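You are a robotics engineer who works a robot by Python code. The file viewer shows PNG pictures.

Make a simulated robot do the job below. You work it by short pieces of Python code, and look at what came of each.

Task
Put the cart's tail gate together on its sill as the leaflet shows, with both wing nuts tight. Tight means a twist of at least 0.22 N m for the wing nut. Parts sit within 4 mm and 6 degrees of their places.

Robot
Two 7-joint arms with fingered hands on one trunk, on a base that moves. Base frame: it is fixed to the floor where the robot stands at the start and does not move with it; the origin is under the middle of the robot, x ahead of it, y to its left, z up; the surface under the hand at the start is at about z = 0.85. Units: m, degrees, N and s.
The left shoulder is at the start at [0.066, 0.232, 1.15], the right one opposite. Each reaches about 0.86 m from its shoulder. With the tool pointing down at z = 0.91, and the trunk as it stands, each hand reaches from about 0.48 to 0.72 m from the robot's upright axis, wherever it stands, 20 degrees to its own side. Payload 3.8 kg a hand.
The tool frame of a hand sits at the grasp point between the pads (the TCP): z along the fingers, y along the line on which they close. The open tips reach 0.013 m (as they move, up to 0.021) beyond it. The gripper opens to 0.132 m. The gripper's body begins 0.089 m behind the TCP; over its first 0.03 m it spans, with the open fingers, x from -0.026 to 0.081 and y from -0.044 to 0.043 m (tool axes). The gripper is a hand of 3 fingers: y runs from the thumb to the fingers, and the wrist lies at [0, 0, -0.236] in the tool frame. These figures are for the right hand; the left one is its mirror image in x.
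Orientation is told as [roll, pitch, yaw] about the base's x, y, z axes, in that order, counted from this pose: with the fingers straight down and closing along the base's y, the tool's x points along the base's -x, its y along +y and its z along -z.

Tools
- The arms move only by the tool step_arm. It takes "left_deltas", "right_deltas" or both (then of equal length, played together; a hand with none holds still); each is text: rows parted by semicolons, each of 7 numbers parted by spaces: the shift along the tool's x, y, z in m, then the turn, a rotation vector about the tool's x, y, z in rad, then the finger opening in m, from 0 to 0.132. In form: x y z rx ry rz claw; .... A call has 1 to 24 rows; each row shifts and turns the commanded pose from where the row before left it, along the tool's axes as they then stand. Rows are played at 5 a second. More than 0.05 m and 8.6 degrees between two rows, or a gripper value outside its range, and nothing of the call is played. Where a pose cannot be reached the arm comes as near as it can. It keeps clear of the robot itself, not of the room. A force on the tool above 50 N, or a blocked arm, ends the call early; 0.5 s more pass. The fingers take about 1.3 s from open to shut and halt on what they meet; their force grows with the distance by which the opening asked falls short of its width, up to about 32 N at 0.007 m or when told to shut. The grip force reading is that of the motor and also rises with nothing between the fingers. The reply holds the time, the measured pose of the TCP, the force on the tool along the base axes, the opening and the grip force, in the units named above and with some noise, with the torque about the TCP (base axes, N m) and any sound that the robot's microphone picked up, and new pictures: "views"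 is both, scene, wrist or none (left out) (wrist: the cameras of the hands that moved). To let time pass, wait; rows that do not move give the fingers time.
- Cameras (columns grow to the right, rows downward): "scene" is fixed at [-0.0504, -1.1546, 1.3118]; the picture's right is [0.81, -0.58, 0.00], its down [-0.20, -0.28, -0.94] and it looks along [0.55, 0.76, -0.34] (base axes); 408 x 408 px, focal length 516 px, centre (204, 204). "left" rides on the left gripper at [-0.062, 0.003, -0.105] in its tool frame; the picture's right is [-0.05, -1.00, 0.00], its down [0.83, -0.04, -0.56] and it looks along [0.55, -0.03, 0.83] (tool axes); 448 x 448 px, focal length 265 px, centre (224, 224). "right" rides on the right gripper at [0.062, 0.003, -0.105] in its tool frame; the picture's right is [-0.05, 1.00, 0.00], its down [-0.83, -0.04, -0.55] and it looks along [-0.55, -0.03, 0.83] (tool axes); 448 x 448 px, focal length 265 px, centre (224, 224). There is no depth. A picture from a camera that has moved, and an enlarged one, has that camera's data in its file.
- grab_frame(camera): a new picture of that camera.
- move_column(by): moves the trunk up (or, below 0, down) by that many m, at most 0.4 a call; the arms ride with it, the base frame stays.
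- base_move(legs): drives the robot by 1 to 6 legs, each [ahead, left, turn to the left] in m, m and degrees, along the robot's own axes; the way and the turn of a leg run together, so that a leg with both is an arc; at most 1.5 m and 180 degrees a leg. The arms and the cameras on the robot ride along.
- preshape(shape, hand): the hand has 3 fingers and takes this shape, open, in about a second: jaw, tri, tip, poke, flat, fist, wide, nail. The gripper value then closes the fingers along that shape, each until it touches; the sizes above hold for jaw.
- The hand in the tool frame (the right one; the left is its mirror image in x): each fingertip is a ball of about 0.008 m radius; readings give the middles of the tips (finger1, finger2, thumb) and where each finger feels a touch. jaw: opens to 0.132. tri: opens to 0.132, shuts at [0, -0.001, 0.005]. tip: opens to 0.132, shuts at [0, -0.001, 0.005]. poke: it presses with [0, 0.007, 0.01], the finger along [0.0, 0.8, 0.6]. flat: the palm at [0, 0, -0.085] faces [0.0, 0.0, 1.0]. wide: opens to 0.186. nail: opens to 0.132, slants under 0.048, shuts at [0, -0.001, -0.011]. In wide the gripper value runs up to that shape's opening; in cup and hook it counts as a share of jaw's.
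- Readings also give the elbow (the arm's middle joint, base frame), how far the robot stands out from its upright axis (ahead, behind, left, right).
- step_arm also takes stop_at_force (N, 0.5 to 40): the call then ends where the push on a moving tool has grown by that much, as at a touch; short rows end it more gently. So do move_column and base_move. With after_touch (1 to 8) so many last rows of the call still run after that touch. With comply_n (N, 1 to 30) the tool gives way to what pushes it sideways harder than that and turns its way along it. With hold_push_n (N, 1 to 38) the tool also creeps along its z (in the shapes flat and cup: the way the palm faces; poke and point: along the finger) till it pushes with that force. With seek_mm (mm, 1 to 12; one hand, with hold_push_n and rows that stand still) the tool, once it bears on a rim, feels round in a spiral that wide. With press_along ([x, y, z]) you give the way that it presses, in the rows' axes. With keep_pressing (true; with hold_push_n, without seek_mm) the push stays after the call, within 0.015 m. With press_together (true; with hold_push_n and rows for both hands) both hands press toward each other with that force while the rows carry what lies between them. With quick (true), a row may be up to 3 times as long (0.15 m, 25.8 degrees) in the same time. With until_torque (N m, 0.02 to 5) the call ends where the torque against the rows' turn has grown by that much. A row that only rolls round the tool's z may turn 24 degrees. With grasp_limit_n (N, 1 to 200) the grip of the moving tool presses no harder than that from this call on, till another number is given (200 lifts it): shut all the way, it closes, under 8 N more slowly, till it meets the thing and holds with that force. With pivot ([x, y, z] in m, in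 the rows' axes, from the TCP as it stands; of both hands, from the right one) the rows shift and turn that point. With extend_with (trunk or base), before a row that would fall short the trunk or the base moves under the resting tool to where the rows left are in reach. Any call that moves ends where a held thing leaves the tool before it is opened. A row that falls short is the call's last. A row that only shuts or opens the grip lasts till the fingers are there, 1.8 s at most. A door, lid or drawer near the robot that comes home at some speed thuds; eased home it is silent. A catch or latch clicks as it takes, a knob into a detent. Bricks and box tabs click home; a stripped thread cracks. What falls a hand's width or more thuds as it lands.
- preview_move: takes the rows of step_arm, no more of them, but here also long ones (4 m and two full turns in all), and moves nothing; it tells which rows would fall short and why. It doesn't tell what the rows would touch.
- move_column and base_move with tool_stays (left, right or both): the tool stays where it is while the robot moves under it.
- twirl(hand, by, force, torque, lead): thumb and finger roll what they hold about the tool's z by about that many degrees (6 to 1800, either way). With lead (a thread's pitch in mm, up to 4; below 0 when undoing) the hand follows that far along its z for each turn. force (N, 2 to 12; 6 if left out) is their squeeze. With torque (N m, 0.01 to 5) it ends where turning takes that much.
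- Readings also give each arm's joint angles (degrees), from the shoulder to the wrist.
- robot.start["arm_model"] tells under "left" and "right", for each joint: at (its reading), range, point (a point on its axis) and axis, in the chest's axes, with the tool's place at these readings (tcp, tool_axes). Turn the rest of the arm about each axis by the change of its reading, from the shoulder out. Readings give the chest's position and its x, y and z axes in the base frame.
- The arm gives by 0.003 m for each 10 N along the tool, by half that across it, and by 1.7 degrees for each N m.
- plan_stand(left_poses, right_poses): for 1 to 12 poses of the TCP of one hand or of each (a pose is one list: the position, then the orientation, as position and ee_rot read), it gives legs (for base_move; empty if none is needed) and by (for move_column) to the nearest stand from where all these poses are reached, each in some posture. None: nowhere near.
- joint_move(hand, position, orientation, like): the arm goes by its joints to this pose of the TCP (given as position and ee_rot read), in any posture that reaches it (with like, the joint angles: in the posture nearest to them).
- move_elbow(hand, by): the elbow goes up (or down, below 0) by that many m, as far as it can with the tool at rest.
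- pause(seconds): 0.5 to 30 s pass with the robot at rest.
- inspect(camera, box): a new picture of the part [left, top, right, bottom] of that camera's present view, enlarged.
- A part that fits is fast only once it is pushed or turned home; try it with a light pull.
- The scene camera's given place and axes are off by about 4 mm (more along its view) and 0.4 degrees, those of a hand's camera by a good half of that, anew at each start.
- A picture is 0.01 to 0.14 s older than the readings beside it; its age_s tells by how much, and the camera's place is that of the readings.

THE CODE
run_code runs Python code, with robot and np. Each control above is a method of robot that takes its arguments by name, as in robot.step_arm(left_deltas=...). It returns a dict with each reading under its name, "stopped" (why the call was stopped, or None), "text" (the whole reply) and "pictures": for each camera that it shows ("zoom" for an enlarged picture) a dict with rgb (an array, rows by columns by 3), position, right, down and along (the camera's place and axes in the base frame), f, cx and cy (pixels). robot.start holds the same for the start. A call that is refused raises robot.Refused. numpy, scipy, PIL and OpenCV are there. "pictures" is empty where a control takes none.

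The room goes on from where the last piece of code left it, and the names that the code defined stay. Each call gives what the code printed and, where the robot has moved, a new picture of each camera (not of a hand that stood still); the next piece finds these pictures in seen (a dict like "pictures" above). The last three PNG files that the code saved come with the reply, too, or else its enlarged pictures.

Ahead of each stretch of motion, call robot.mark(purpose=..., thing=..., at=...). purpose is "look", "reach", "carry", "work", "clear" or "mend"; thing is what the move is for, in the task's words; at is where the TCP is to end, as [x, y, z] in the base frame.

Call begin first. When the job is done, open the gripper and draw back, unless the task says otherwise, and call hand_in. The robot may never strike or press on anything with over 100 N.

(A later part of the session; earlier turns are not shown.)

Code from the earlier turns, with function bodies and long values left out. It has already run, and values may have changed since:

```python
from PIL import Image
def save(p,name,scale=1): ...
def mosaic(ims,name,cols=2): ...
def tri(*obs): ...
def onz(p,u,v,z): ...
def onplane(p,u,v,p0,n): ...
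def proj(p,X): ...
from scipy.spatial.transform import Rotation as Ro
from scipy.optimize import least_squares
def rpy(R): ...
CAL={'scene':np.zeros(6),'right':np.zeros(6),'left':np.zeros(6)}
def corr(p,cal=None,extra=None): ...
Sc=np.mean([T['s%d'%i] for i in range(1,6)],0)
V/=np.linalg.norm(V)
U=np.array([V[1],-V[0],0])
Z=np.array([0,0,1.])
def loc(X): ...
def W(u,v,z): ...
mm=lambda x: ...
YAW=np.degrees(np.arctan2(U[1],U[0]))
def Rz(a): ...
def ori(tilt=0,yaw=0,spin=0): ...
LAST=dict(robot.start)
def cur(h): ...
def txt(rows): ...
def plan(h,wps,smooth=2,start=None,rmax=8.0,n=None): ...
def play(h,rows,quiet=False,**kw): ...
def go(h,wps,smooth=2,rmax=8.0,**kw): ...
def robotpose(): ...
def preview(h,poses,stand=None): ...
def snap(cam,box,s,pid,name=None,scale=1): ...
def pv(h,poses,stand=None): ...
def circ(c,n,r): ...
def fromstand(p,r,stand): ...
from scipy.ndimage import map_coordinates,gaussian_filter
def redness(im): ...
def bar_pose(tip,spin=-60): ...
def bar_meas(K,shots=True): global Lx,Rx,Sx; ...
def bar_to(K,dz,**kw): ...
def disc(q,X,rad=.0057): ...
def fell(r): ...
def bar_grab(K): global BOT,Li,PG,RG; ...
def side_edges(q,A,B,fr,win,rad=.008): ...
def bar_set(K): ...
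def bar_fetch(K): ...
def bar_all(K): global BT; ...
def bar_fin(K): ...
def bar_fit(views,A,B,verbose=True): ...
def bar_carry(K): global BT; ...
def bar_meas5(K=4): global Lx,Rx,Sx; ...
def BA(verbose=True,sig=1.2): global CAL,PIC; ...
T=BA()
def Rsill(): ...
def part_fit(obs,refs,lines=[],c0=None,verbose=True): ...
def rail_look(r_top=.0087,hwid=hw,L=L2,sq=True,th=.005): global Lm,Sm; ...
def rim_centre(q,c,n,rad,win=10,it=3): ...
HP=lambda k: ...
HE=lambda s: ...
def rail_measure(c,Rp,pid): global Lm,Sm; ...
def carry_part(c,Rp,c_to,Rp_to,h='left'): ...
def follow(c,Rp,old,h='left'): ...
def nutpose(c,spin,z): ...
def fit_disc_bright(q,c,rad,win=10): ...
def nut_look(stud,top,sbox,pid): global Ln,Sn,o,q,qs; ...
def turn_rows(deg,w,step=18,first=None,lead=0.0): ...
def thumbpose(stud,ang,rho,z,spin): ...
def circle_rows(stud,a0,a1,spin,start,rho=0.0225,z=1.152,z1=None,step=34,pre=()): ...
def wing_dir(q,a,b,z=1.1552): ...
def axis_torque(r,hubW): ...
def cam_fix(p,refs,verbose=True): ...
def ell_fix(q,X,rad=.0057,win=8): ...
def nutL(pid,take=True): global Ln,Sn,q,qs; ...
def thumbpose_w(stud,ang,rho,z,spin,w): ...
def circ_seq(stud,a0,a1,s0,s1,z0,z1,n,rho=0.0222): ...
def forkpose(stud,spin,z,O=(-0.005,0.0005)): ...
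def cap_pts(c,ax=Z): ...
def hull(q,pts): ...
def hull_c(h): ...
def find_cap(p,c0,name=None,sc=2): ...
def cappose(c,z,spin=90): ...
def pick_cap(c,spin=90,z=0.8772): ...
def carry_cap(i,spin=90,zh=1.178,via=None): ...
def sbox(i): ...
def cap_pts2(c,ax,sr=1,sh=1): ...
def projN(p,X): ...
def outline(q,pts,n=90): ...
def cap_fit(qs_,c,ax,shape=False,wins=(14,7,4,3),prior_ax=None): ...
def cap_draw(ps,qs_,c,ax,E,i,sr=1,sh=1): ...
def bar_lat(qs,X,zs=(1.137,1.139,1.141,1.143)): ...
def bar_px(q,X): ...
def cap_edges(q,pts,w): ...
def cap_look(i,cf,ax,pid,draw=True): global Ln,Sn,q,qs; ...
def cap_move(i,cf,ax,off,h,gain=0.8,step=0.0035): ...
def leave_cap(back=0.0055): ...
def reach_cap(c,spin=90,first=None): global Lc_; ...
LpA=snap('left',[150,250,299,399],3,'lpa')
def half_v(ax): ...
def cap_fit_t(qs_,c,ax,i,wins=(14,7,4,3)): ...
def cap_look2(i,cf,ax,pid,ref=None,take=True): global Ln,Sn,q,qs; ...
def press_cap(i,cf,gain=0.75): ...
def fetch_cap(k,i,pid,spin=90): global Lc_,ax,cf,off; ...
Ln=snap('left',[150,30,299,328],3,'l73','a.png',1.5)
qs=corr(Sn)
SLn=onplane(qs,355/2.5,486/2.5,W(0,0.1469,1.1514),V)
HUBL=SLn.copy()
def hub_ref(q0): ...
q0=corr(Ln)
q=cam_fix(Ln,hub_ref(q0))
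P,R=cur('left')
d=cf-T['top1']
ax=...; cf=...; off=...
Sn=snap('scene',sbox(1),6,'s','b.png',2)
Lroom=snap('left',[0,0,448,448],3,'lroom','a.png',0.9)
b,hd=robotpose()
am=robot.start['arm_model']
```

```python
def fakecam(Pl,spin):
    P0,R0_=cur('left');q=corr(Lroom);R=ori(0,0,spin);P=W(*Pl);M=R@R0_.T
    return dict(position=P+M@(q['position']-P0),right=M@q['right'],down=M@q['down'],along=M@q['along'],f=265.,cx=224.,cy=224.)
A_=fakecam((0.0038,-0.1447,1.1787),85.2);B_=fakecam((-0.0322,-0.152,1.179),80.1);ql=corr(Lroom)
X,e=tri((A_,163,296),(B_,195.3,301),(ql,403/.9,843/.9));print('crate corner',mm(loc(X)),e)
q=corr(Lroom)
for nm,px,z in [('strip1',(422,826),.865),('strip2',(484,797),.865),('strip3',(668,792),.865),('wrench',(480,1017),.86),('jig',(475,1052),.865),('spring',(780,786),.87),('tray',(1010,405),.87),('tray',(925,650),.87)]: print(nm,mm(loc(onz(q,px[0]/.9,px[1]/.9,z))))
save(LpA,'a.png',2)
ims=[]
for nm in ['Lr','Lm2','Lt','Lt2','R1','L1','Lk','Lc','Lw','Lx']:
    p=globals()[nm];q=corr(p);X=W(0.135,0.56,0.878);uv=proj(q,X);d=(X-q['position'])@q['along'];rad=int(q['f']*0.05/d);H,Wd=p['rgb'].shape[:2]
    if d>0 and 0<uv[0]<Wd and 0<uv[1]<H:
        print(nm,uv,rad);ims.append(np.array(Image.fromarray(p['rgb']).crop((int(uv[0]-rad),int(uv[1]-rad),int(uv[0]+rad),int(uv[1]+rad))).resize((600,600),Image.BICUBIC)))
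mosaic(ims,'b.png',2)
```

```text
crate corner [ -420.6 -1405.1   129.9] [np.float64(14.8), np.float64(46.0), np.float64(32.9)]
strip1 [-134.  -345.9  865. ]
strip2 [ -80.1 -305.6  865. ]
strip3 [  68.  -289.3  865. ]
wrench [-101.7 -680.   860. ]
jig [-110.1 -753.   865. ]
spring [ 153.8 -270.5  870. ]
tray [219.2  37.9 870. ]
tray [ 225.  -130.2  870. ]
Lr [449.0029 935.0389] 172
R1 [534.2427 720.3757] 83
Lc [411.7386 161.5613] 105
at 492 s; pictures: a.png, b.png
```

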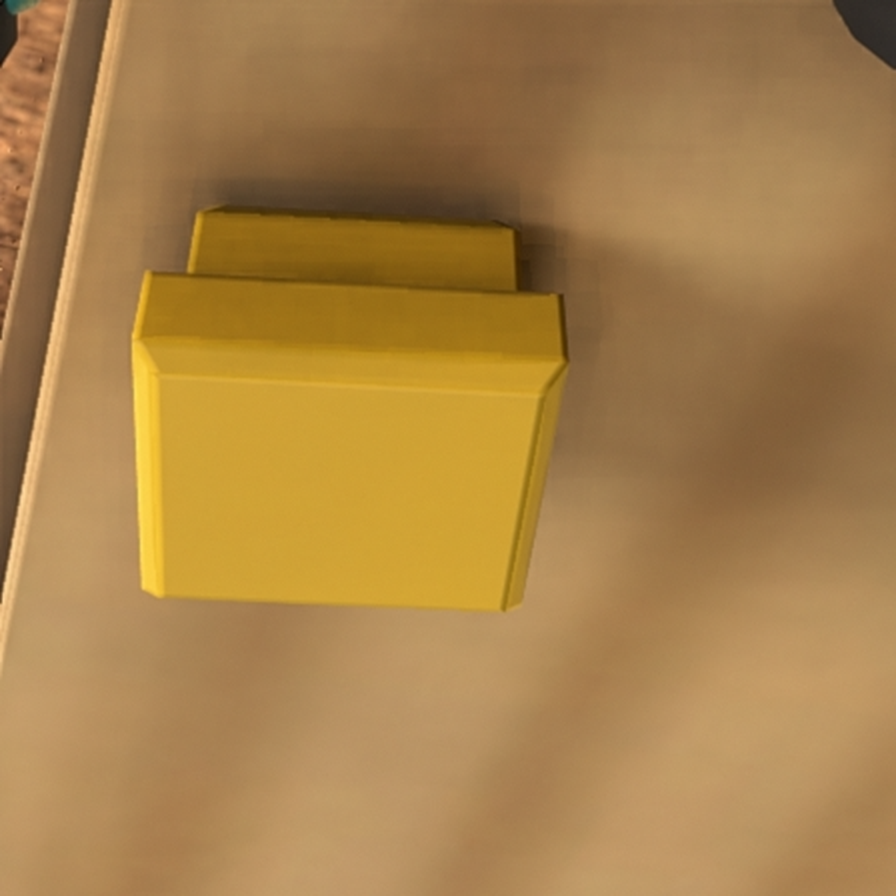

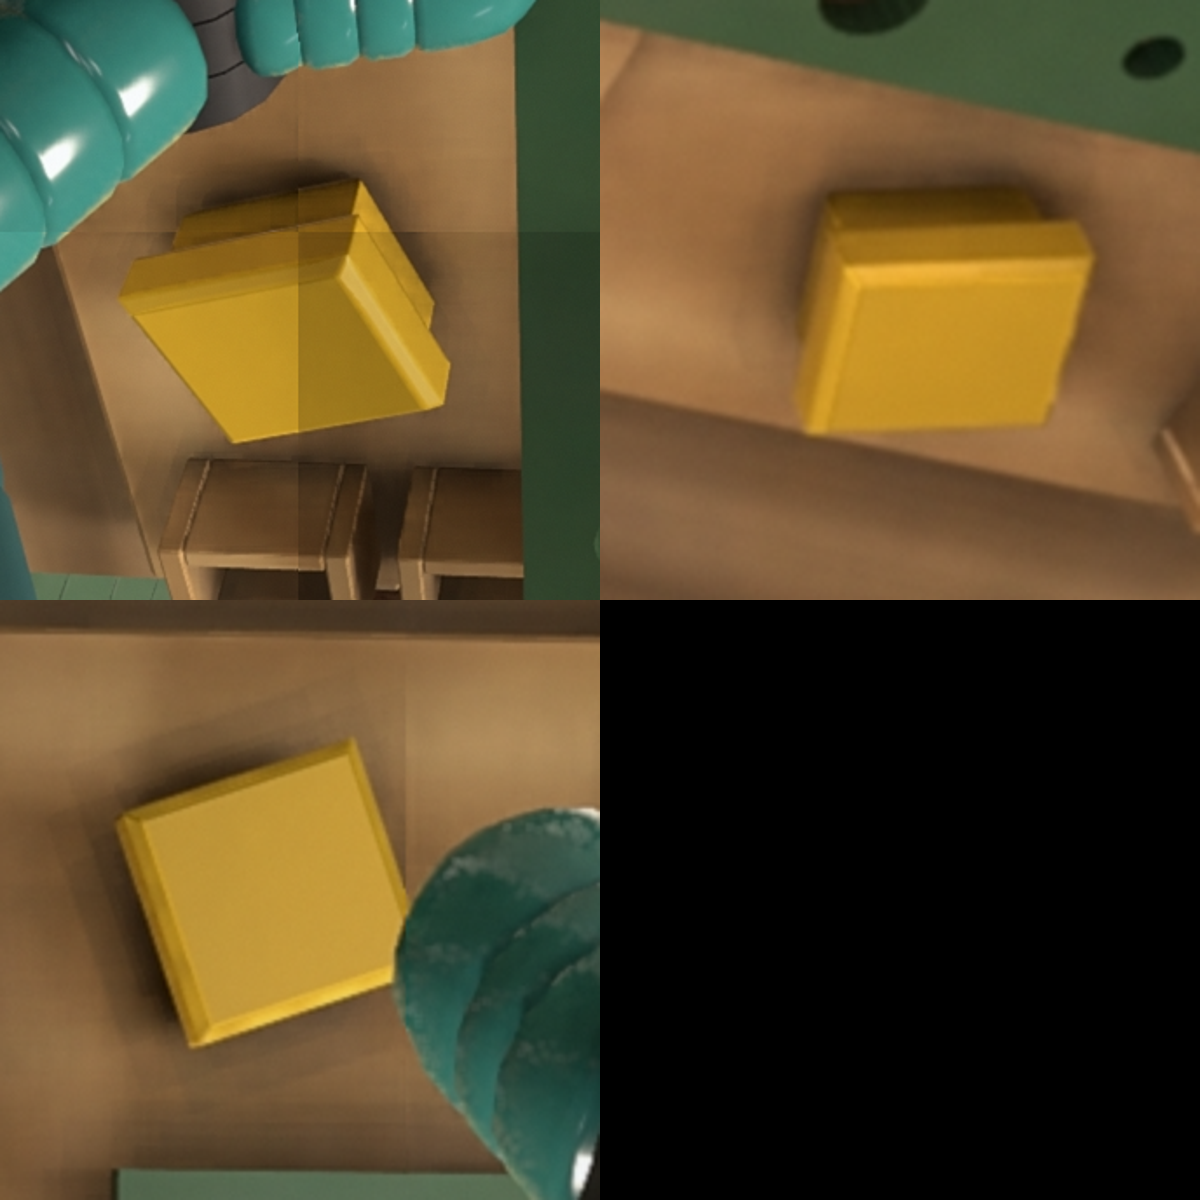

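```python
import inspect as _i
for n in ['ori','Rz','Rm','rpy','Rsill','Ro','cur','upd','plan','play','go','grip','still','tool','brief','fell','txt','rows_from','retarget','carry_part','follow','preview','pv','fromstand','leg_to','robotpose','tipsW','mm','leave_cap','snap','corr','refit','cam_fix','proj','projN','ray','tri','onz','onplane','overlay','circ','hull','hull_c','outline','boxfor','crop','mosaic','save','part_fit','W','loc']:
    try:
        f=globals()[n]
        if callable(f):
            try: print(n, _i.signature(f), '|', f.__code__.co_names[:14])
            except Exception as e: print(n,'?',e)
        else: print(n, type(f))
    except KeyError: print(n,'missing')
print(LAST.keys())
print(robotpose())
```

```text
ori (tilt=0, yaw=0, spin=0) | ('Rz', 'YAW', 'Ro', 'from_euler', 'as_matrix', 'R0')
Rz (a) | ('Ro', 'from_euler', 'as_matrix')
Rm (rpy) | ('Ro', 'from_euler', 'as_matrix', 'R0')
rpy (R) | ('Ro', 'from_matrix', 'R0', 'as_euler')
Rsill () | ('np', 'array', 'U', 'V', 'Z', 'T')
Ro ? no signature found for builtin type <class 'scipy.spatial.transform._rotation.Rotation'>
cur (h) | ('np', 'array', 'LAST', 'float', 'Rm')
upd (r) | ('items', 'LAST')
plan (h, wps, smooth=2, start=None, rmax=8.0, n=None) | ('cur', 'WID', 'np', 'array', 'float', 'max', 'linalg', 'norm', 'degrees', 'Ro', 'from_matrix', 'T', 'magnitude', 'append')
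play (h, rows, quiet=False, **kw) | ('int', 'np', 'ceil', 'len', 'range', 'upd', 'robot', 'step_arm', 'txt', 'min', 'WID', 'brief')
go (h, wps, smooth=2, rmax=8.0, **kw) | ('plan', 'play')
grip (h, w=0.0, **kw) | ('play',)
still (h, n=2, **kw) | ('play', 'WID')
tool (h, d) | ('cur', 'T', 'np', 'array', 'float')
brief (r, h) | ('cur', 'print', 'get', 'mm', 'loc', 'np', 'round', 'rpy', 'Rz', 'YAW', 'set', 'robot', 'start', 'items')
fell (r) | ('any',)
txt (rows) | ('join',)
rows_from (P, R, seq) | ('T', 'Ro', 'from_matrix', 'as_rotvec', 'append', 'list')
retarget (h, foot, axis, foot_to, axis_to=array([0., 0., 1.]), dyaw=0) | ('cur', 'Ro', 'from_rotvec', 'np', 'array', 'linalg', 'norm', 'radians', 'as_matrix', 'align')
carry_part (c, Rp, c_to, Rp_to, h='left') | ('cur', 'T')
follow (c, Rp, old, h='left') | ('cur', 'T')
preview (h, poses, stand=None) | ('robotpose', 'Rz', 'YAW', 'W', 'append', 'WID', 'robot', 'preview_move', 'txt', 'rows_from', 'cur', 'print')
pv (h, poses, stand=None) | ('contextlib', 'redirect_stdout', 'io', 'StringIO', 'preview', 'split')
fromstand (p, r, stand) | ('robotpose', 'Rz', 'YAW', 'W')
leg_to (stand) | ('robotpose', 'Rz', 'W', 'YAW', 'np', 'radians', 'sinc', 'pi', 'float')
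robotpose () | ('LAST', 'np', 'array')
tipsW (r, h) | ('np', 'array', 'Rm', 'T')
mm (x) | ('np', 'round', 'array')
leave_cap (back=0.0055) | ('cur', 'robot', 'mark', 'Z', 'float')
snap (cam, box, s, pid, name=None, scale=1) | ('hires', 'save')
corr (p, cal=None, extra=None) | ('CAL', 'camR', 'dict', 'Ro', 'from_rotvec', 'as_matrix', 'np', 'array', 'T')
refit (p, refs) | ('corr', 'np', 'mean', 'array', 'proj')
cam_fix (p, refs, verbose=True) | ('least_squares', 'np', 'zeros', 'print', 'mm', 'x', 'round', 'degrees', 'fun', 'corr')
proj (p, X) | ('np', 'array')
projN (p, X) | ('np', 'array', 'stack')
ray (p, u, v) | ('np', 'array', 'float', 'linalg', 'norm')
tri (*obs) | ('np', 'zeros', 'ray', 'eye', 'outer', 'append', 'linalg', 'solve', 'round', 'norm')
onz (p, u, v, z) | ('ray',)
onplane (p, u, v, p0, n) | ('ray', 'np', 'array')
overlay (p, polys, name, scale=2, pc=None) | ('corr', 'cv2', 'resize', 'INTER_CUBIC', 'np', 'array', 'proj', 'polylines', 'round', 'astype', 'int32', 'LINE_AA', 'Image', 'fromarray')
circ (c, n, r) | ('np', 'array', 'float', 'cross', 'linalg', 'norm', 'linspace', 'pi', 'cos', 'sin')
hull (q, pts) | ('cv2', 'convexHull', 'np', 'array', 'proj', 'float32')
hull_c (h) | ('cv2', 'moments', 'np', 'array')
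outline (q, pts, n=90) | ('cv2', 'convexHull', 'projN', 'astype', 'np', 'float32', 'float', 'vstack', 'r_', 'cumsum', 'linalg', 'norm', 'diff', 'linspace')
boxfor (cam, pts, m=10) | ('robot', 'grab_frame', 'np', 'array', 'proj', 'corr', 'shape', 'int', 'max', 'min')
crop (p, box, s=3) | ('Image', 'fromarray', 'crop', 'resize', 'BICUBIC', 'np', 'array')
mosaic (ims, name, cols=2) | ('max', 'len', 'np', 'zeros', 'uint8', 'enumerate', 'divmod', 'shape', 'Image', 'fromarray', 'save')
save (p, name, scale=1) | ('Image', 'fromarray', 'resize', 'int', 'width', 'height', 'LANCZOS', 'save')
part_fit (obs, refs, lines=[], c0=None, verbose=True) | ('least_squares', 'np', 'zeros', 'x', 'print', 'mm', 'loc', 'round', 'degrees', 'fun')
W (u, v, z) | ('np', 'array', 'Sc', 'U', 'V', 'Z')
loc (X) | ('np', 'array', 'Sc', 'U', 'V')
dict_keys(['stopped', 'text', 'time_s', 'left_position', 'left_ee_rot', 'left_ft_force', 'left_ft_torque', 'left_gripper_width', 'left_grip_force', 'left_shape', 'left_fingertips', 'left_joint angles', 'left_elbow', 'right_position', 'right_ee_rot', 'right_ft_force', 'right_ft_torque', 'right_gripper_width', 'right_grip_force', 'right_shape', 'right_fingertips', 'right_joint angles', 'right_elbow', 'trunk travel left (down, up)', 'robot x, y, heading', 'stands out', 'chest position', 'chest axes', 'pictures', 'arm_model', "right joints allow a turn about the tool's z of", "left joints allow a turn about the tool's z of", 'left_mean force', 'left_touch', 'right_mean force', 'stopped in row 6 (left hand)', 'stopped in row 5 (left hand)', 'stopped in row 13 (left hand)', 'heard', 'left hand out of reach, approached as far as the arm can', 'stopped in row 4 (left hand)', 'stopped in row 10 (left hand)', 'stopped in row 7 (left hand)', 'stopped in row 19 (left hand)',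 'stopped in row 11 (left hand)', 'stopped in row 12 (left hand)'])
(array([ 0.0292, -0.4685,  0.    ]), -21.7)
at 492 s; pictures: none, as the robot has not moved
```

```python
for k in ['left_position','left_ee_rot','left_joint angles','left_elbow','right_position','right_ee_rot','right_joint angles','right_elbow','trunk travel left (down, up)','robot x, y, heading','stands out','chest position','chest axes','left_fingertips']:
    print(k, LAST[k])
print('Sc',Sc,'U',U,'V',V)
ps=robot.grab_frame(camera='scene')['pictures']['scene']; save(ps,'s.png',2)
pl=robot.grab_frame(camera='left')['pictures']['left']; save(pl,'l.png',2)
pr=robot.grab_frame(camera='right')['pictures']['right']; save(pr,'r.png',2)
print(robot.start['arm_model'])
```

```text
left_position [0.466, -0.5718, 1.1512]
left_ee_rot [0.5, 0.7, 69.7]
left_joint angles [118.8, 48.4, -83.2, 88.7, -61.9, 92.5, 66.5]
left_elbow [0.4244, -0.2743, 1.3574]
right_position [0.2364, -0.737, 0.9635]
right_ee_rot [102.3, -10.8, -37.5]
right_joint angles [68.1, 78.9, -124.5, 114.9, 45.7, 70.8, -10.0]
right_elbow [0.0053, -1.0225, 1.1779]
trunk travel left (down, up) [-0.482, 0.0]
robot x, y, heading [0.0292, -0.4685, -21.7]
stands out [0.499, 0.28, 0.396, 0.601]
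chest position [0.0148, -0.4647, 1.183]
chest axes [[0.9241, -0.3648, -0.1136], [0.3672, 0.9302, -0.0003], [0.1057, -0.0414, 0.9935]]
left_fingertips [[-0.012, 0.0149, 0.0039], [0.0113, 0.0133, 0.0043], [0.0001, -0.0142, 0.0028]]
Sc [ 0.4311 -0.6588  0.9475] U [ 0.9373 -0.3484  0.    ] V [ 0.3484  0.9373 -0.    ]
{'left': {'at': [141.94, 37.28, -88.52, 84.13, -55.65, 89.3, -15.08], 'range': [[-66.0, 170.0], [-23.0, 147.0], [-147.0, 147.0], [2.0, 144.0], [-164.0, 164.0], [-115.0, 115.0], [-172.0, 172.0]], 'point': [[0.02, 0.1739, 0.0], [0.0326, 0.2321, 0.0348], [0.0886, 0.2427, 0.113], [0.2249, 0.2385, 0.2952], [0.2651, 0.1527, 0.3265], [0.3156, -0.0426, 0.3424], [0.3345, -0.0426, 0.2908]], 'axis': [[0.0, -0.9553, -0.2955], [-0.7874, -0.1822, 0.5889], [-0.5789, -0.1097, -0.808], [0.7926, 0.1568, -0.5892], [-0.2496, 0.9652, -0.0788], [0.9065, 0.2615, 0.3315], [-0.3436, 0.0006, 0.9391]], 'slides': [False, False, False, False, False, False, False], 'tcp': [0.3968, -0.0427, 0.1205], 'tool_axes': [[-0.9391, -0.0013, -0.3436], [-0.001, 1.0, -0.001], [0.3436, -0.0006, -0.9391]]}, 'right': {'at': [47.06, 130.6, 0.45, 96.44, -46.55, 111.0, 109.34], 'range': [[-66.0, 170.0], [-23.0, 147.0], [-147.0, 147.0], [2.0, 144.0], [-164.0, 164.0], [-115.0, 115.0], [-172.0, 172.0]], 'point': [[0.02, -0.1739, 0.0], [0.0349, -0.241, 0.0062], [0.0068, -0.3181, 0.0574], [-0.0388, -0.4913, 0.1978], [0.0219, -0.4846, 0.2766], [0.1644, -0.4221, 0.406], [0.1833, -0.4221, 0.3543]], 'axis': [[0.0, -0.9553, 0.2955], [-0.6812, -0.2163, -0.6994], [-0.2908, -0.7967, 0.5297], [-0.6772, 0.5625, 0.4743], [0.7043, 0.3088, 0.6393], [-0.311, 0.9437, -0.1132], [0.3435, 0.0005, -0.9392]], 'slides': [False, False, False, False, False, False, False], 'tcp': [0.2456, -0.422, 0.184], 'tool_axes': [[-0.9392, 0.0003, -0.3435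], [0.0001, 1.0, 0.0006], [0.3435, 0.0005, -0.9392]]}}
at 492 s; pictures: s.png, l.png, r.png
```

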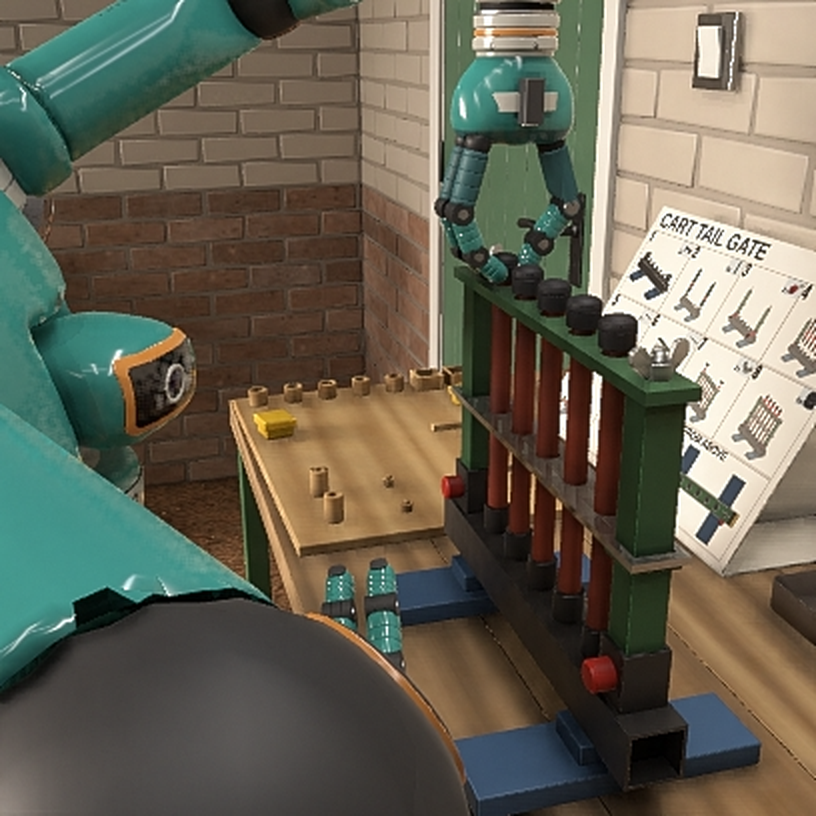

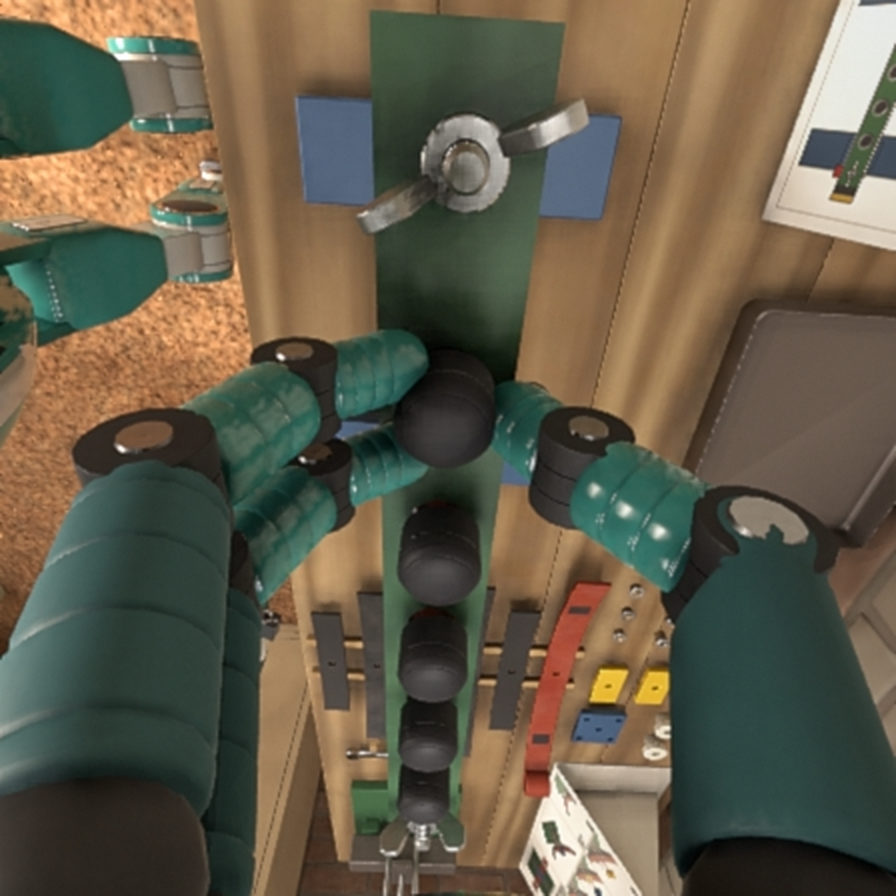

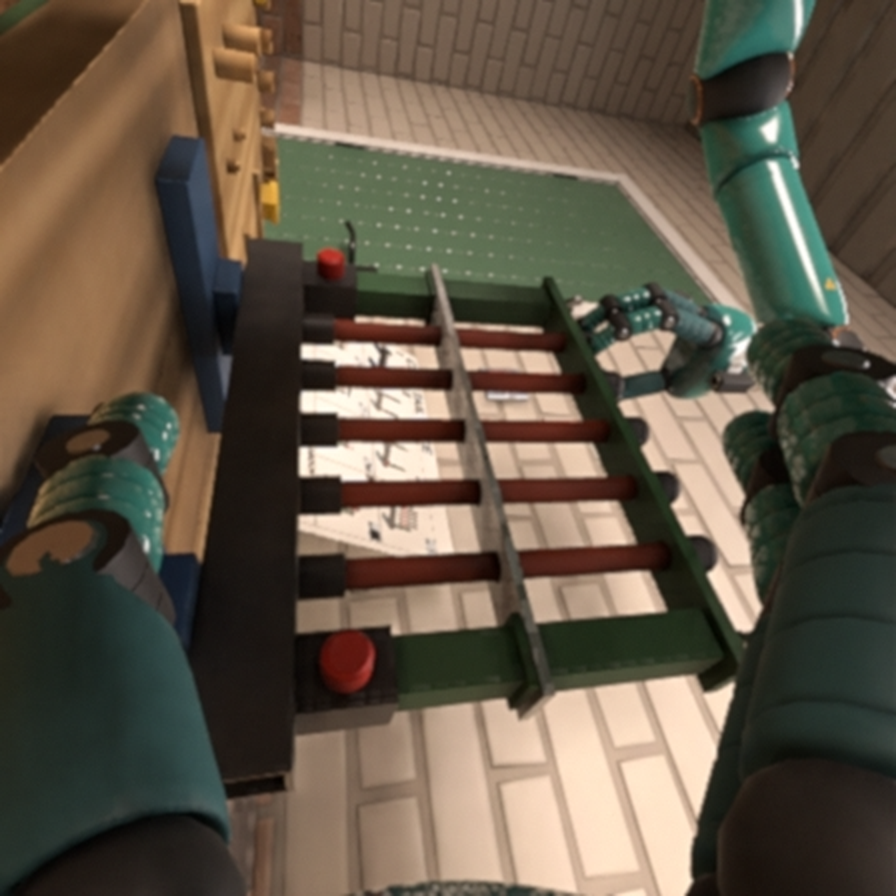

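```python
import dis
def Rins(h,al=8.0):
    a=np.radians(al)
    s=1 if h=='right' else -1
    z=s*V*np.cos(a)-Z*np.sin(a); y=U.copy(); x=np.cross(y,z)
    return np.array([x,y,z]).T
def Rpick(h,spin,al=8.0):
    R=ori(0,0,spin)
    s=1 if h=='right' else -1
    # wrist leans to the camera side
    return R@Ro.from_rotvec([0,-s*np.radians(al),0]).as_matrix()
for h in ['left','right']:
    R=Rins(h); print(h,np.round(Rsill().T@R,2).T)
    R=Rpick(h,-90); print(h,np.round(Rsill().T@R,2).T)
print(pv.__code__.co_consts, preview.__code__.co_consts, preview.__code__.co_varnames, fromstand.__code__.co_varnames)
Pl,Rl=cur('left')
print(pv('left',[(Pl+Z*0.06,Rl),(W(0.1,0.45,1.2),ori(0,0,20)),(W(0.135,0.562,0.885),Rpick('left',-71))]))
print(pv('left',[(Pl+Z*0.06,Rl),(W(0.1,0.45,1.2),ori(0,0,20)),(W(0.135,0.562,0.885),Rpick('left',19))]))
print(pv('left',[(Pl+Z*0.06,Rl),(W(0.0,0.35,1.2),ori(0,0,0)),(W(0.0,0.35,1.0),ori(0,0,-90)),(W(0,0.24,0.93),Rins('left')),(W(0,0.18,0.905),Rins('left'))]))
Pr,Rr=cur('right')
print(pv('right',[(W(-0.1,-0.25,0.96),Rins('right')),(W(0,-0.24,0.93),Rins('right')),(W(0,-0.18,0.905),Rins('right'))]))
```

```text
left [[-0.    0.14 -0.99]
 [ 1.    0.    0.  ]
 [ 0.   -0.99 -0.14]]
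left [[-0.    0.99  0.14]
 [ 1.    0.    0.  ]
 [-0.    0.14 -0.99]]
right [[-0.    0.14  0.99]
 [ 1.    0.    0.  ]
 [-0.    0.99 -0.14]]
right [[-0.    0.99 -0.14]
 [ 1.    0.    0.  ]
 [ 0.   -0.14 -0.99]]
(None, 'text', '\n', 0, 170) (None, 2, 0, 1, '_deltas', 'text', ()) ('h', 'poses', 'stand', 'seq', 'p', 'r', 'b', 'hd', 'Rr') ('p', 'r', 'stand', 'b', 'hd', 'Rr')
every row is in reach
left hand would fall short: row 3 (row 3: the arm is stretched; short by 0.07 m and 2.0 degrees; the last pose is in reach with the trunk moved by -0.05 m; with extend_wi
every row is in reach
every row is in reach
at 492 s; pictures: scene
```

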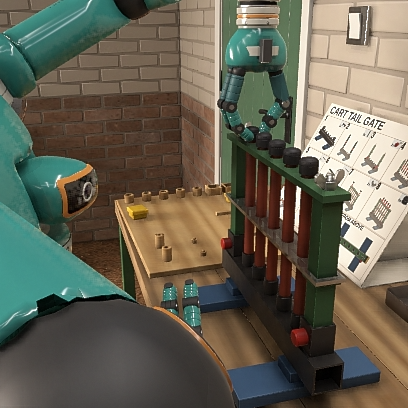

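```python
PN=np.array([-0.124,0.527,0.882]); PF=np.array([0.135,0.562,0.882])
for st in [None,(-0.443,0.15,0),(-0.443,0.22,0),(-0.443,0.30,0),(-0.443,0.38,0),(-0.443,0.15,15),(-0.46,0.10,25),(-0.443,0.22,10)]:
    for sp in [-78,12,102]:
        try:
            s_=st if st else (-0.443,0.038,-1.3)
            mid=W(-0.12,s_[1]-0.1,1.0)
            print(st,sp,pv('right',[(mid,ori(0,0,-45 if sp<0 else 0)),(W(*PN)+Z*0.08,Rpick('right',sp)),(W(*PN),Rpick('right',sp))],st))
        except Exception as e: print(st,sp,'err',e)
```

```text
None -78 right hand would fall short: row 1, 2, 3 (row 1: joint 3, 4 at its end (1 is at the shoulder); short by 0.058 m and 66.0 degrees; no clear posture reaches the last pose f
None 12 right hand would fall short: row 2, 3 (row 2: joint 2 at its end (1 is at the shoulder); short by 0.179 m and 5.0 degrees; no clear posture reaches the last pose from her
None 102 right hand would fall short: row 2, 3 (row 2: joint 2 at its end (1 is at the shoulder); short by 0.163 m and 29.0 degrees; no clear posture reaches the last pose from he
(-0.443, 0.15, 0) -78 right hand would fall short: row 1, 2, 3 (row 1: joint 3, 4 at its end (1 is at the shoulder); short by 0.054 m and 66.0 degrees; no clear posture reaches the last pose f
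(-0.443, 0.15, 0) 12 right hand would fall short: row 2, 3 (row 2: joint 2 at its end (1 is at the shoulder); short by 0.059 m and 1.0 degrees; no clear posture reaches the last pose from her
(-0.443, 0.15, 0) 102 right hand would fall short: row 2, 3 (row 2: joint 2 at its end (1 is at the shoulder); short by 0.045 m and 10.0 degrees; no clear posture reaches the last pose from he
(-0.443, 0.22, 0) -78 right hand would fall short: row 1, 2, 3 (row 1: joint 3, 4 at its end (1 is at the shoulder); short by 0.054 m and 66.0 degrees; no clear posture reaches the last pose f
(-0.443, 0.22, 0) 12 right hand would fall short: row 3 (row 3: joint 2 at its end (1 is at the shoulder); short by 0.013 m and 0.0 degrees; the last pose is in reach with the trunk moved by 
(-0.443, 0.22, 0) 102 every row is in reach
(-0.443, 0.3, 0) -78 right hand would fall short: row 1, 2, 3 (row 1: joint 3, 4 at its end (1 is at the shoulder); short by 0.054 m and 66.0 degrees; another posture of the arm reaches the l
(-0.443, 0.3, 0) 12 every row is in reach
(-0.443, 0.3, 0) 102 every row is in reach
(-0.443, 0.38, 0) -78 right hand would fall short: row 1, 2, 3 (row 1: joint 3, 4 at its end (1 is at the shoulder); short by 0.054 m and 66.0 degrees; another posture of the arm reaches the l
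(-0.443, 0.38, 0) 12 every row is in reach
(-0.443, 0.38, 0) 102 every row is in reach
(-0.443, 0.15, 15) -78 right hand would fall short: row 1, 2, 3 (row 1: joint 3, 4 at its end (1 is at the shoulder); short by 0.024 m and 73.0 degrees; no clear posture reaches the last pose f
(-0.443, 0.15, 15) 12 right hand would fall short: row 1, 2, 3 (row 1: joint 4 at its end (1 is at the shoulder); short by 0.016 m and 43.0 degrees; the last pose is in reach with the trunk mo
(-0.443, 0.15, 15) 102 right hand would fall short: row 1, 2, 3 (row 1: joint 4 at its end (1 is at the shoulder); short by 0.016 m and 43.0 degrees; another posture of the arm reaches the last
(-0.46, 0.1, 25) -78 right hand would fall short: row 1, 2, 3 (row 1: joint 1, 4 at its end (1 is at the shoulder); short by 0.044 m and 67.0 degrees; no clear posture reaches the last pose f
(-0.46, 0.1, 25) 12 right hand would fall short: row 2, 3 (row 2: joint 2, 7 at its end (1 is at the shoulder); short by 0.532 m and 14.0 degrees; the last pose is in reach with the trunk mo
(-0.46, 0.1, 25) 102 right hand would fall short: row 2, 3 (row 2: joint 2, 7 at its end (1 is at the shoulder); short by 0.52 m and 100.0 degrees; the last pose is in reach with the trunk mo
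(-0.443, 0.22, 10) -78 right hand would fall short: row 1, 2, 3 (row 1: joint 3, 4 at its end (1 is at the shoulder); short by 0.027 m and 70.0 degrees; the last pose is in reach with the trunk
(-0.443, 0.22, 10) 12 right hand would fall short: row 1, 2, 3 (row 1: joint 4, 6, 7 at its end (1 is at the shoulder); short by 0.01 m and 24.0 degrees; another posture of the arm reaches the
(-0.443, 0.22, 10) 102 right hand would fall short: row 1, 2 (row 1: joint 4, 6, 7 at its end (1 is at the shoulder); short by 0.01 m and 24.0 degrees; another posture of the arm reaches the la
at 492 s; pictures: scene
```

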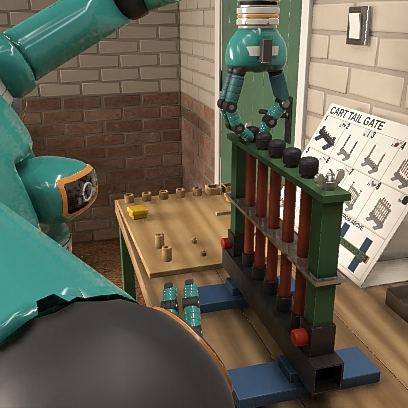

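```python
pre,st_=leave_cap()
print(np.round(np.array(pre),4))
Pl,Rl=cur('left')
play('left',pre)
Pl,Rl=cur('left')
Rg=Rpick('left',-71)
Pg=W(0.135,0.562,0.883)
robot.mark(purpose='reach',thing='end plug for the left end of the sill',at=[float(x) for x in Pg])
wps=[(W(0.002,0.11,1.205),Rl,0.036,0.03),(W(0.04,0.28,1.19),ori(0,0,35),0.05,0.04),(W(0.125,0.52,1.01),Rpick('left',-55,6),0.066,0.04),(Pg+Z*0.05,Rg,0.066,0.02)]
rows,seq=plan('left',wps)
print(len(rows))
for p_,r_ in [(s[0],s[1]) for s in seq][::2]: print(mm(loc(p_)),np.round(rpy(Rz(-YAW)@r_)))
print(robot.preview_move(left_deltas=txt(rows[:24]))['text'][:200])
```

```text
[[ 0.0001  0.     -0.0055  0.      0.      0.      0.    ]
 [ 0.      0.      0.      0.      0.      0.      0.032 ]
 [ 0.0001  0.0001 -0.008   0.      0.      0.      0.04  ]]
t 493.3 stop None left loc [   2.6   93.1 1158.8] rpy [ 0.6  0.7 90. ] w 0.0412 gf 0.0 F(uvz) [-0.3  0.3  0.1] T [0.02 0.02 0.03] q [119.6, 48.3, -82.8, 87.8, -61.4, 93.5, 66.1]
    left joints allow a turn about the tool's z of : [240.0, -140.0]
27
[   2.5   95.8 1166.3] [ 1.  1. 90.]
[   4.4  119.  1199.6] [ 1.  1. 87.]
[  14.2  164.7 1200.2] [ 0.  1. 72.]
[  25.   212.7 1195.9] [ 0.  0. 57.]
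[  35.7  260.6 1191.4] [ 0.  0. 41.]
[  48.7  304.7 1171.5] [ 0.  1. 26.]
[  63.4  346.  1140.5] [ 1.  2. 10.]
[  78.   387.3 1109.5] [ 1.  3. -5.]
[  92.6  428.7 1078.5] [  1.   4. -21.]
[ 107.3  470.  1047.5] [  1.   5. -36.]
[ 121.3  510.  1016.3] [  0.   6. -51.]
[128.5 534.6 983.3] [  0.   7. -61.]
[132.9 553.  949.5] [  0.   8. -68.]
[135. 562. 933.] [ -0.   8. -71.]
every row is in reach
left fingertips at the last pose, as now bent (base frame): [[0.77, -0.202, 0.959], [0.767, -0.179, 0.962], [0.712, -0.196, 0.962]]
at 493 s; pictures: scene, left
```

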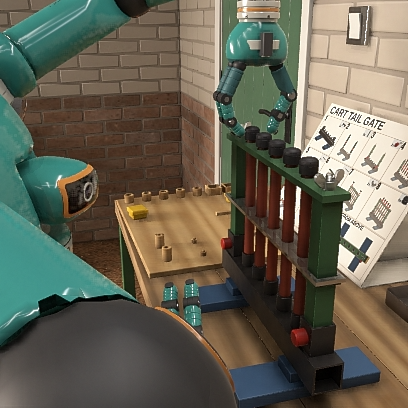

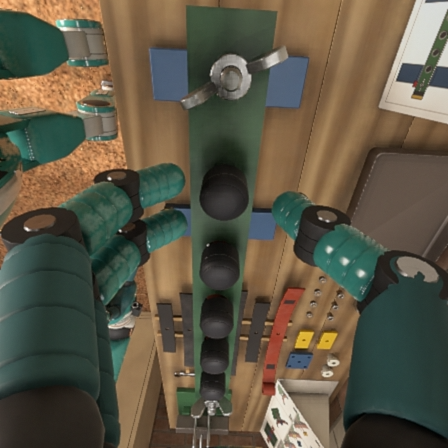

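```python
wps=[(W(0.002,0.11,1.205),Rl,0.04,0.035),(W(0.04,0.28,1.19),ori(0,0,40),0.05,0.048),(W(0.125,0.52,1.01),Rpick('left',-52,6),0.066,0.048),(Pg+Z*0.05,Rg,0.066,0.028)]
rows,seq=plan('left',wps,rmax=8.5)
A=np.array(rows); print(len(rows),np.round(np.linalg.norm(A[:,:3],axis=1).max(),4),np.round(np.degrees(np.linalg.norm(A[:,3:6],axis=1).max()),2))
for s in seq[:5]: print(mm(loc(s[0])))
assert len(rows)<=24
r=play('left',rows)
pH=robot.grab_frame(camera='left')['pictures']['left']; save(pH,'l.png',2)
```

```text
24 0.0288 8.25
[   2.5   96.3 1167.5]
[   2.9  106.1 1186.6]
[   5.8  126.  1200.8]
[  11.5  152.6 1201.2]
[  17.8  180.6 1198.8]
t 498.4 stop None left loc [134.4 561.7 932.2] rpy [  0.    7.9 -71. ] w 0.0653 gf 0.0 F(uvz) [-0.6 -0.5 -0.5] T [0.02 0.02 0.01] q [81.8, 57.9, -78.9, 31.5, -87.8, 85.7, -169.1]
    left joints allow a turn about the tool's z of : [0.0, -340.0]
at 498 s; pictures: scene, left, l.png
```

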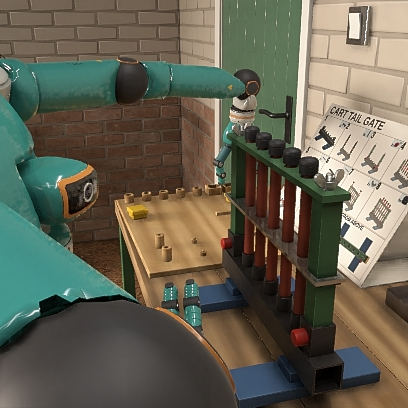

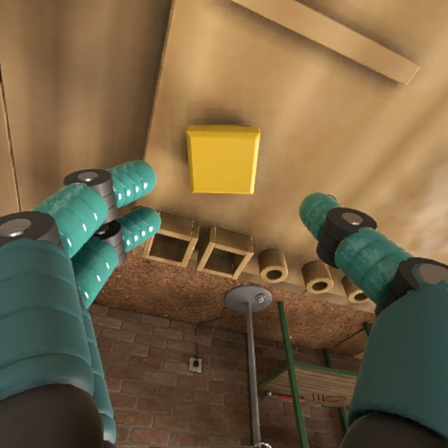

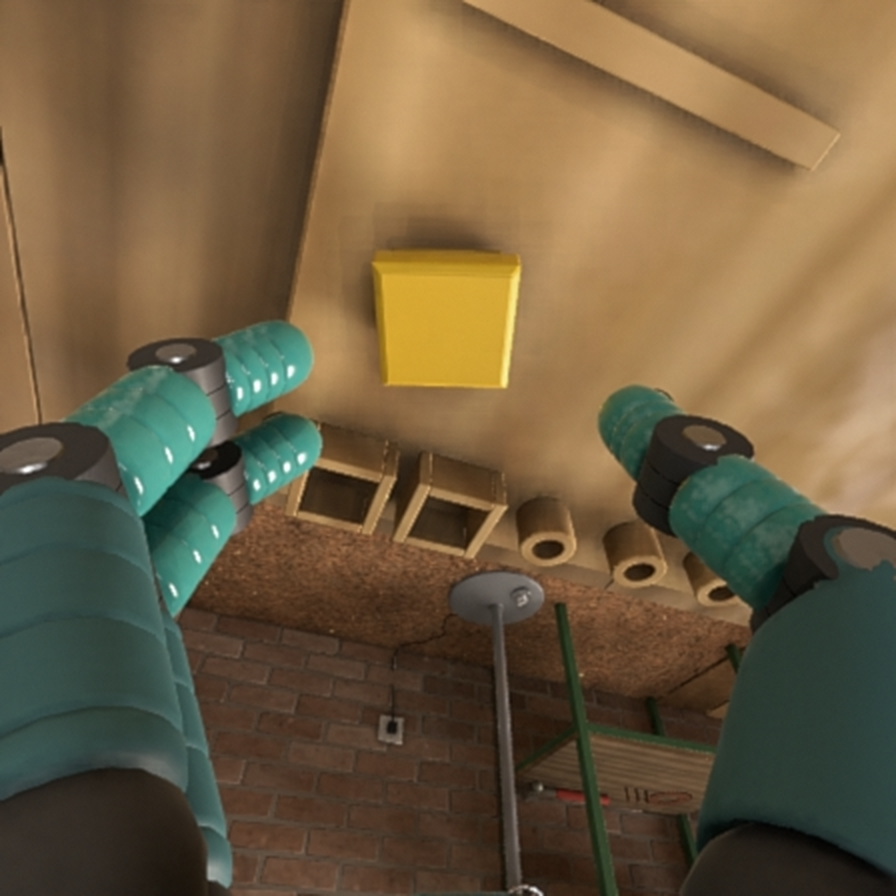

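```python
p=snap('left',[174,110,274,210],6,'PF1','z.png')
print(type(p), p.keys() if hasattr(p,'keys') else '')
print(p['rgb'].shape,p['f'],p['cx'],p['cy'])
print(CAL)
```

```text
tile off 1 1 -0.19999999999998863 0.2999999999999545 1589.3 1587.2
<class 'dict'> dict_keys(['position', 'right', 'down', 'along', 'f', 'cx', 'cy', 'age_s', 'rgb', 'cam', 'id'])
(896, 896, 3) 1587.2 299.9 683.7
{'scene': array([ 0.0003, -0.0002, -0.001 ,  0.0029,  0.0031,  0.0047]), 'right': array([-0.0003, -0.0013,  0.0024,  0.0014, -0.0003, -0.0005]), 'left': array([-0.001 , -0.001 ,  0.003 , -0.0044, -0.0029, -0.0012])}
at 498 s; pictures: z.png
```

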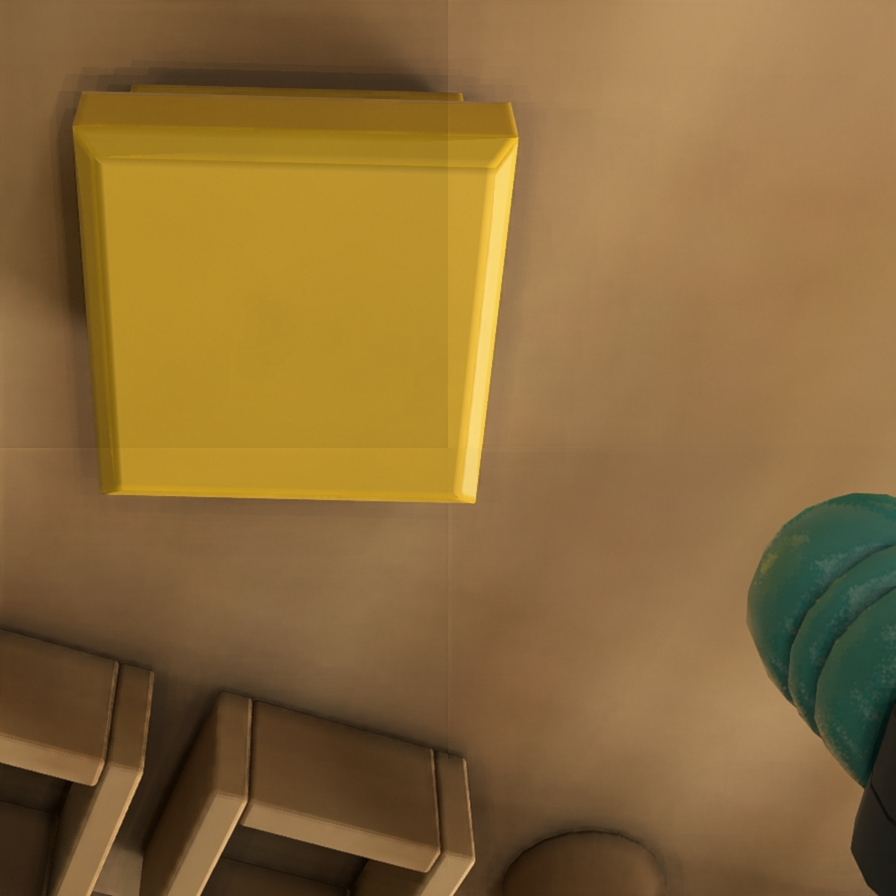

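```python
from scipy.optimize import least_squares
def plugpts(c,Rp,spec):
    # c: centre of the plane of the cap's widest top edge; Rp columns: e1 (closing dir), e2, e3 (out of cap)
    return [c+Rp@np.array(s) for s in spec]
def flatR(yaw): return Rz(YAW+yaw)
q=corr(p)
# e1 = +u side (image left), e2=+v (image down)
obs=[((1,-1),(74,125)),((-1,-1),(517,138)),((-1,1),(476,502)),((1,1),(103,493))]
def res(x,w=0.02):
    c=W(x[0],x[1],x[2]); Rp=flatR(x[3]); o=[]
    for (a,b),px in obs: o+=list(np.array(proj(q,c+Rp@np.array([a*w,b*w,0])))-px)
    return o
s=least_squares(res,[0.135,0.562,0.882,19],x_scale=[.001,.001,.001,1]); print(np.round(s.x,4),np.round(s.fun,1))
c=W(*s.x[:3]); Rp=flatR(s.x[3])
for px in [(82,93),(512,103)]:
    X=onplane(q,*px,c-Rp[:,1]*0.02,Rp[:,1]); print('side bottom',mm(Rp.T@(X-c)))
for px in [(133,86),(463,94)]:
    X=onz(q,*px,0.8618); print('plug foot on tray',mm(Rp.T@(X-c)))
for px in [(100,162),(493,169),(458,497),(120,492)]:
    X=onz(q,*px,c[2]+0.002); print('top',mm(Rp.T@(X-c)))
print(LAST['left_fingertips'])
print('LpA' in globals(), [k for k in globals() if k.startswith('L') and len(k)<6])
```

```text
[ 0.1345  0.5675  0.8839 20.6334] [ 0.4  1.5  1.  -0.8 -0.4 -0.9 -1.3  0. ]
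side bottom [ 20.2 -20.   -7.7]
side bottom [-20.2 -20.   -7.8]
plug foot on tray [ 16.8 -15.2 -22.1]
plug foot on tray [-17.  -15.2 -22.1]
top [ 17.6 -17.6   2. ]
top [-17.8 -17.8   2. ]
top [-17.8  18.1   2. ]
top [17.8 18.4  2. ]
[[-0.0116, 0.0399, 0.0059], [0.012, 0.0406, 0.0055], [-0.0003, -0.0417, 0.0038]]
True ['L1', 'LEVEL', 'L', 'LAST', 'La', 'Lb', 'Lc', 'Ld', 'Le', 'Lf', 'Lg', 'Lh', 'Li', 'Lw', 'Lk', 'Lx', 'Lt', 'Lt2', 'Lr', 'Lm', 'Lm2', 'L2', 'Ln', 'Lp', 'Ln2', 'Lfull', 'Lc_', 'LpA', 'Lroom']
at 498 s; pictures: none, as the robot has not moved
```

```python
cP=W(0.1345,0.5675,0.883); yawP=20.6
Rg=Rpick('left',yawP-90); Rp=flatR(yawP)
Pg=cP-Rp[:,1]*0.0006+Z*0.0006
robot.mark(purpose='reach',thing='end plug for the left end of the sill',at=[float(x) for x in Pg])
r=go('left',[(Pg+Z*0.014,Rg,0.058,0.012)])
p2=snap('left',[176,125,276,235],4,'PF2','z.png')
print(LAST['left_fingertips'])
```

```text
t 499.7 stop None left loc [133.3 567.6 898.7] rpy [  0.    8.  -69.6] w 0.0573 gf 0.1 F(uvz) [-0.4  0.4  0.3] T [ 0.02 -0.   -0.01] q [79.3, 54.2, -78.8, 25.2, -87.6, 82.8, -171.0]
    left joints allow a turn about the tool's z of : [0.0, -340.0]
[[-0.0118, 0.0365, 0.0055], [0.0114, 0.0366, 0.0055], [0.0003, -0.0368, 0.004]]
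at 500 s; pictures: scene, left, z.png
```

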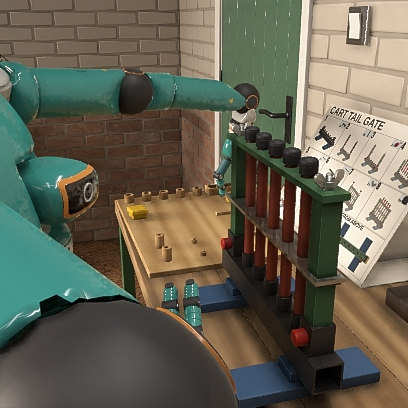

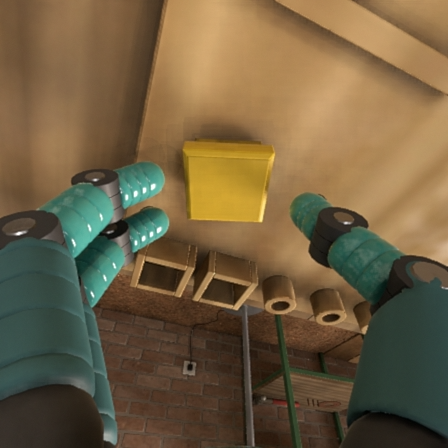

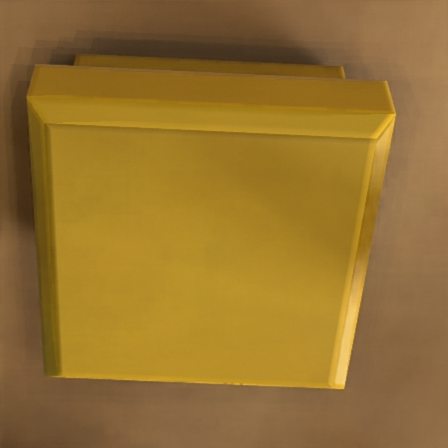

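```python
q2=corr(p2)
obs2=[((1,-1),(27,96)),((-1,-1),(396,114.5)),((-1,1),(344,389)),((1,1),(45,377))]
def resq(x,qq,ob,w):
    c=W(x[0],x[1],x[2]); Rp=flatR(x[3]); o=[]
    for (a,b),px in ob: o+=list(np.array(proj(qq,c+Rp@np.array([a*w,b*w,0])))-px)
    return o
s2=least_squares(lambda x:resq(x,q2,obs2,0.02),[0.135,0.562,0.882,19],x_scale=[.001,.001,.001,1]); print(np.round(s2.x,4),np.round(s2.fun,1))
s3=least_squares(lambda x:resq(x,q2,obs2,x[4])+resq(x,q,obs,x[4]),[0.135,0.562,0.882,19,0.02],x_scale=[.001,.001,.001,1,.001]); print(np.round(s3.x,4),np.round(s3.fun,1))
c=W(*s2.x[:3]); Rp=flatR(s2.x[3])
for px in [(36,65),(387,82)]:
    X=onplane(q2,*px,c-Rp[:,1]*0.02,Rp[:,1]); print('side bottom',mm(Rp.T@(X-c)))
for px in [(76,54),(343,66)]:
    X=onz(q2,*px,0.8618); print('plug foot on tray',mm(Rp.T@(X-c)))
    X=onplane(q2,*px,c-Rp[:,1]*0.0172,Rp[:,1]); print('plug foot',mm(Rp.T@(X-c)))
r=robot.grab_frame(camera='left'); print([k for k in r.keys()])
print(mm(loc(cur('left')[0])))
```

```text
[ 0.1353  0.5665  0.8842 20.4913] [ 0.1  0.6  0.3 -0.4 -0.  -0.  -0.4 -0.4]
[ 0.1331  0.5713  0.8766 20.5805  0.0212] [ 3.   3.3 -1.5  1.5 -0.5 -1.3  2.2 -1.2 -1.8 -0.6  2.3 -2.4  0.   0.1 -3.4  0.7]
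side bottom [ 20.  -20.   -7.8]
side bottom [-20.  -20.   -7.8]
plug foot on tray [ 16.9 -14.9 -22.4]
plug foot [ 16.4 -17.2 -17.4]
plug foot on tray [-17.1 -15.  -22.4]
plug foot [-16.3 -17.2 -17.6]
['stopped', 'text', 'taken', 'pictures']
[133.3 567.6 898.7]
at 500 s; pictures: none, as the robot has not moved
```

```python
def tcp_of(p,h):
    P,R=cur(h)
    off=np.array([-0.062 if h=='left' else 0.062,0.003,-0.105])
    return np.array(p['position'])-R@off,R
Pp,R_=tcp_of(p2,'left'); print(mm(loc(Pp)))
cP=W(*s2.x[:3]); yawP=s2.x[3]; Rp=flatR(yawP)
Pg=cP-Rp[:,1]*0.0006+Z*0.0004
d=Pg-Pp; print(mm(Rsill().T@d))
Pl,Rl=cur('left')
dl=d.copy(); dl[:2]*=0.8
r=go('left',[(Pl+dl,Rl,0.054,0.006)],stop_at_force=6)
p3=snap('left',[170,135,282,247],4,'PF3','z.png')
```

```text
[134.6 567.8 898. ]
[  1.   -1.9 -13.3]
t 501.4 stop None left loc [135.3 567.5 885.1] rpy [  0.    8.1 -69.6] w 0.0537 gf 0.1 F(uvz) [-0.5 -0.7 -0.1] T [-0.05  0.02 -0.05] q [78.4, 52.2, -78.7, 22.1, -87.5, 81.7, -172.2]
    left joints allow a turn about the tool's z of : [0.0, -340.0]
at 501 s; pictures: scene, left, z.png
```

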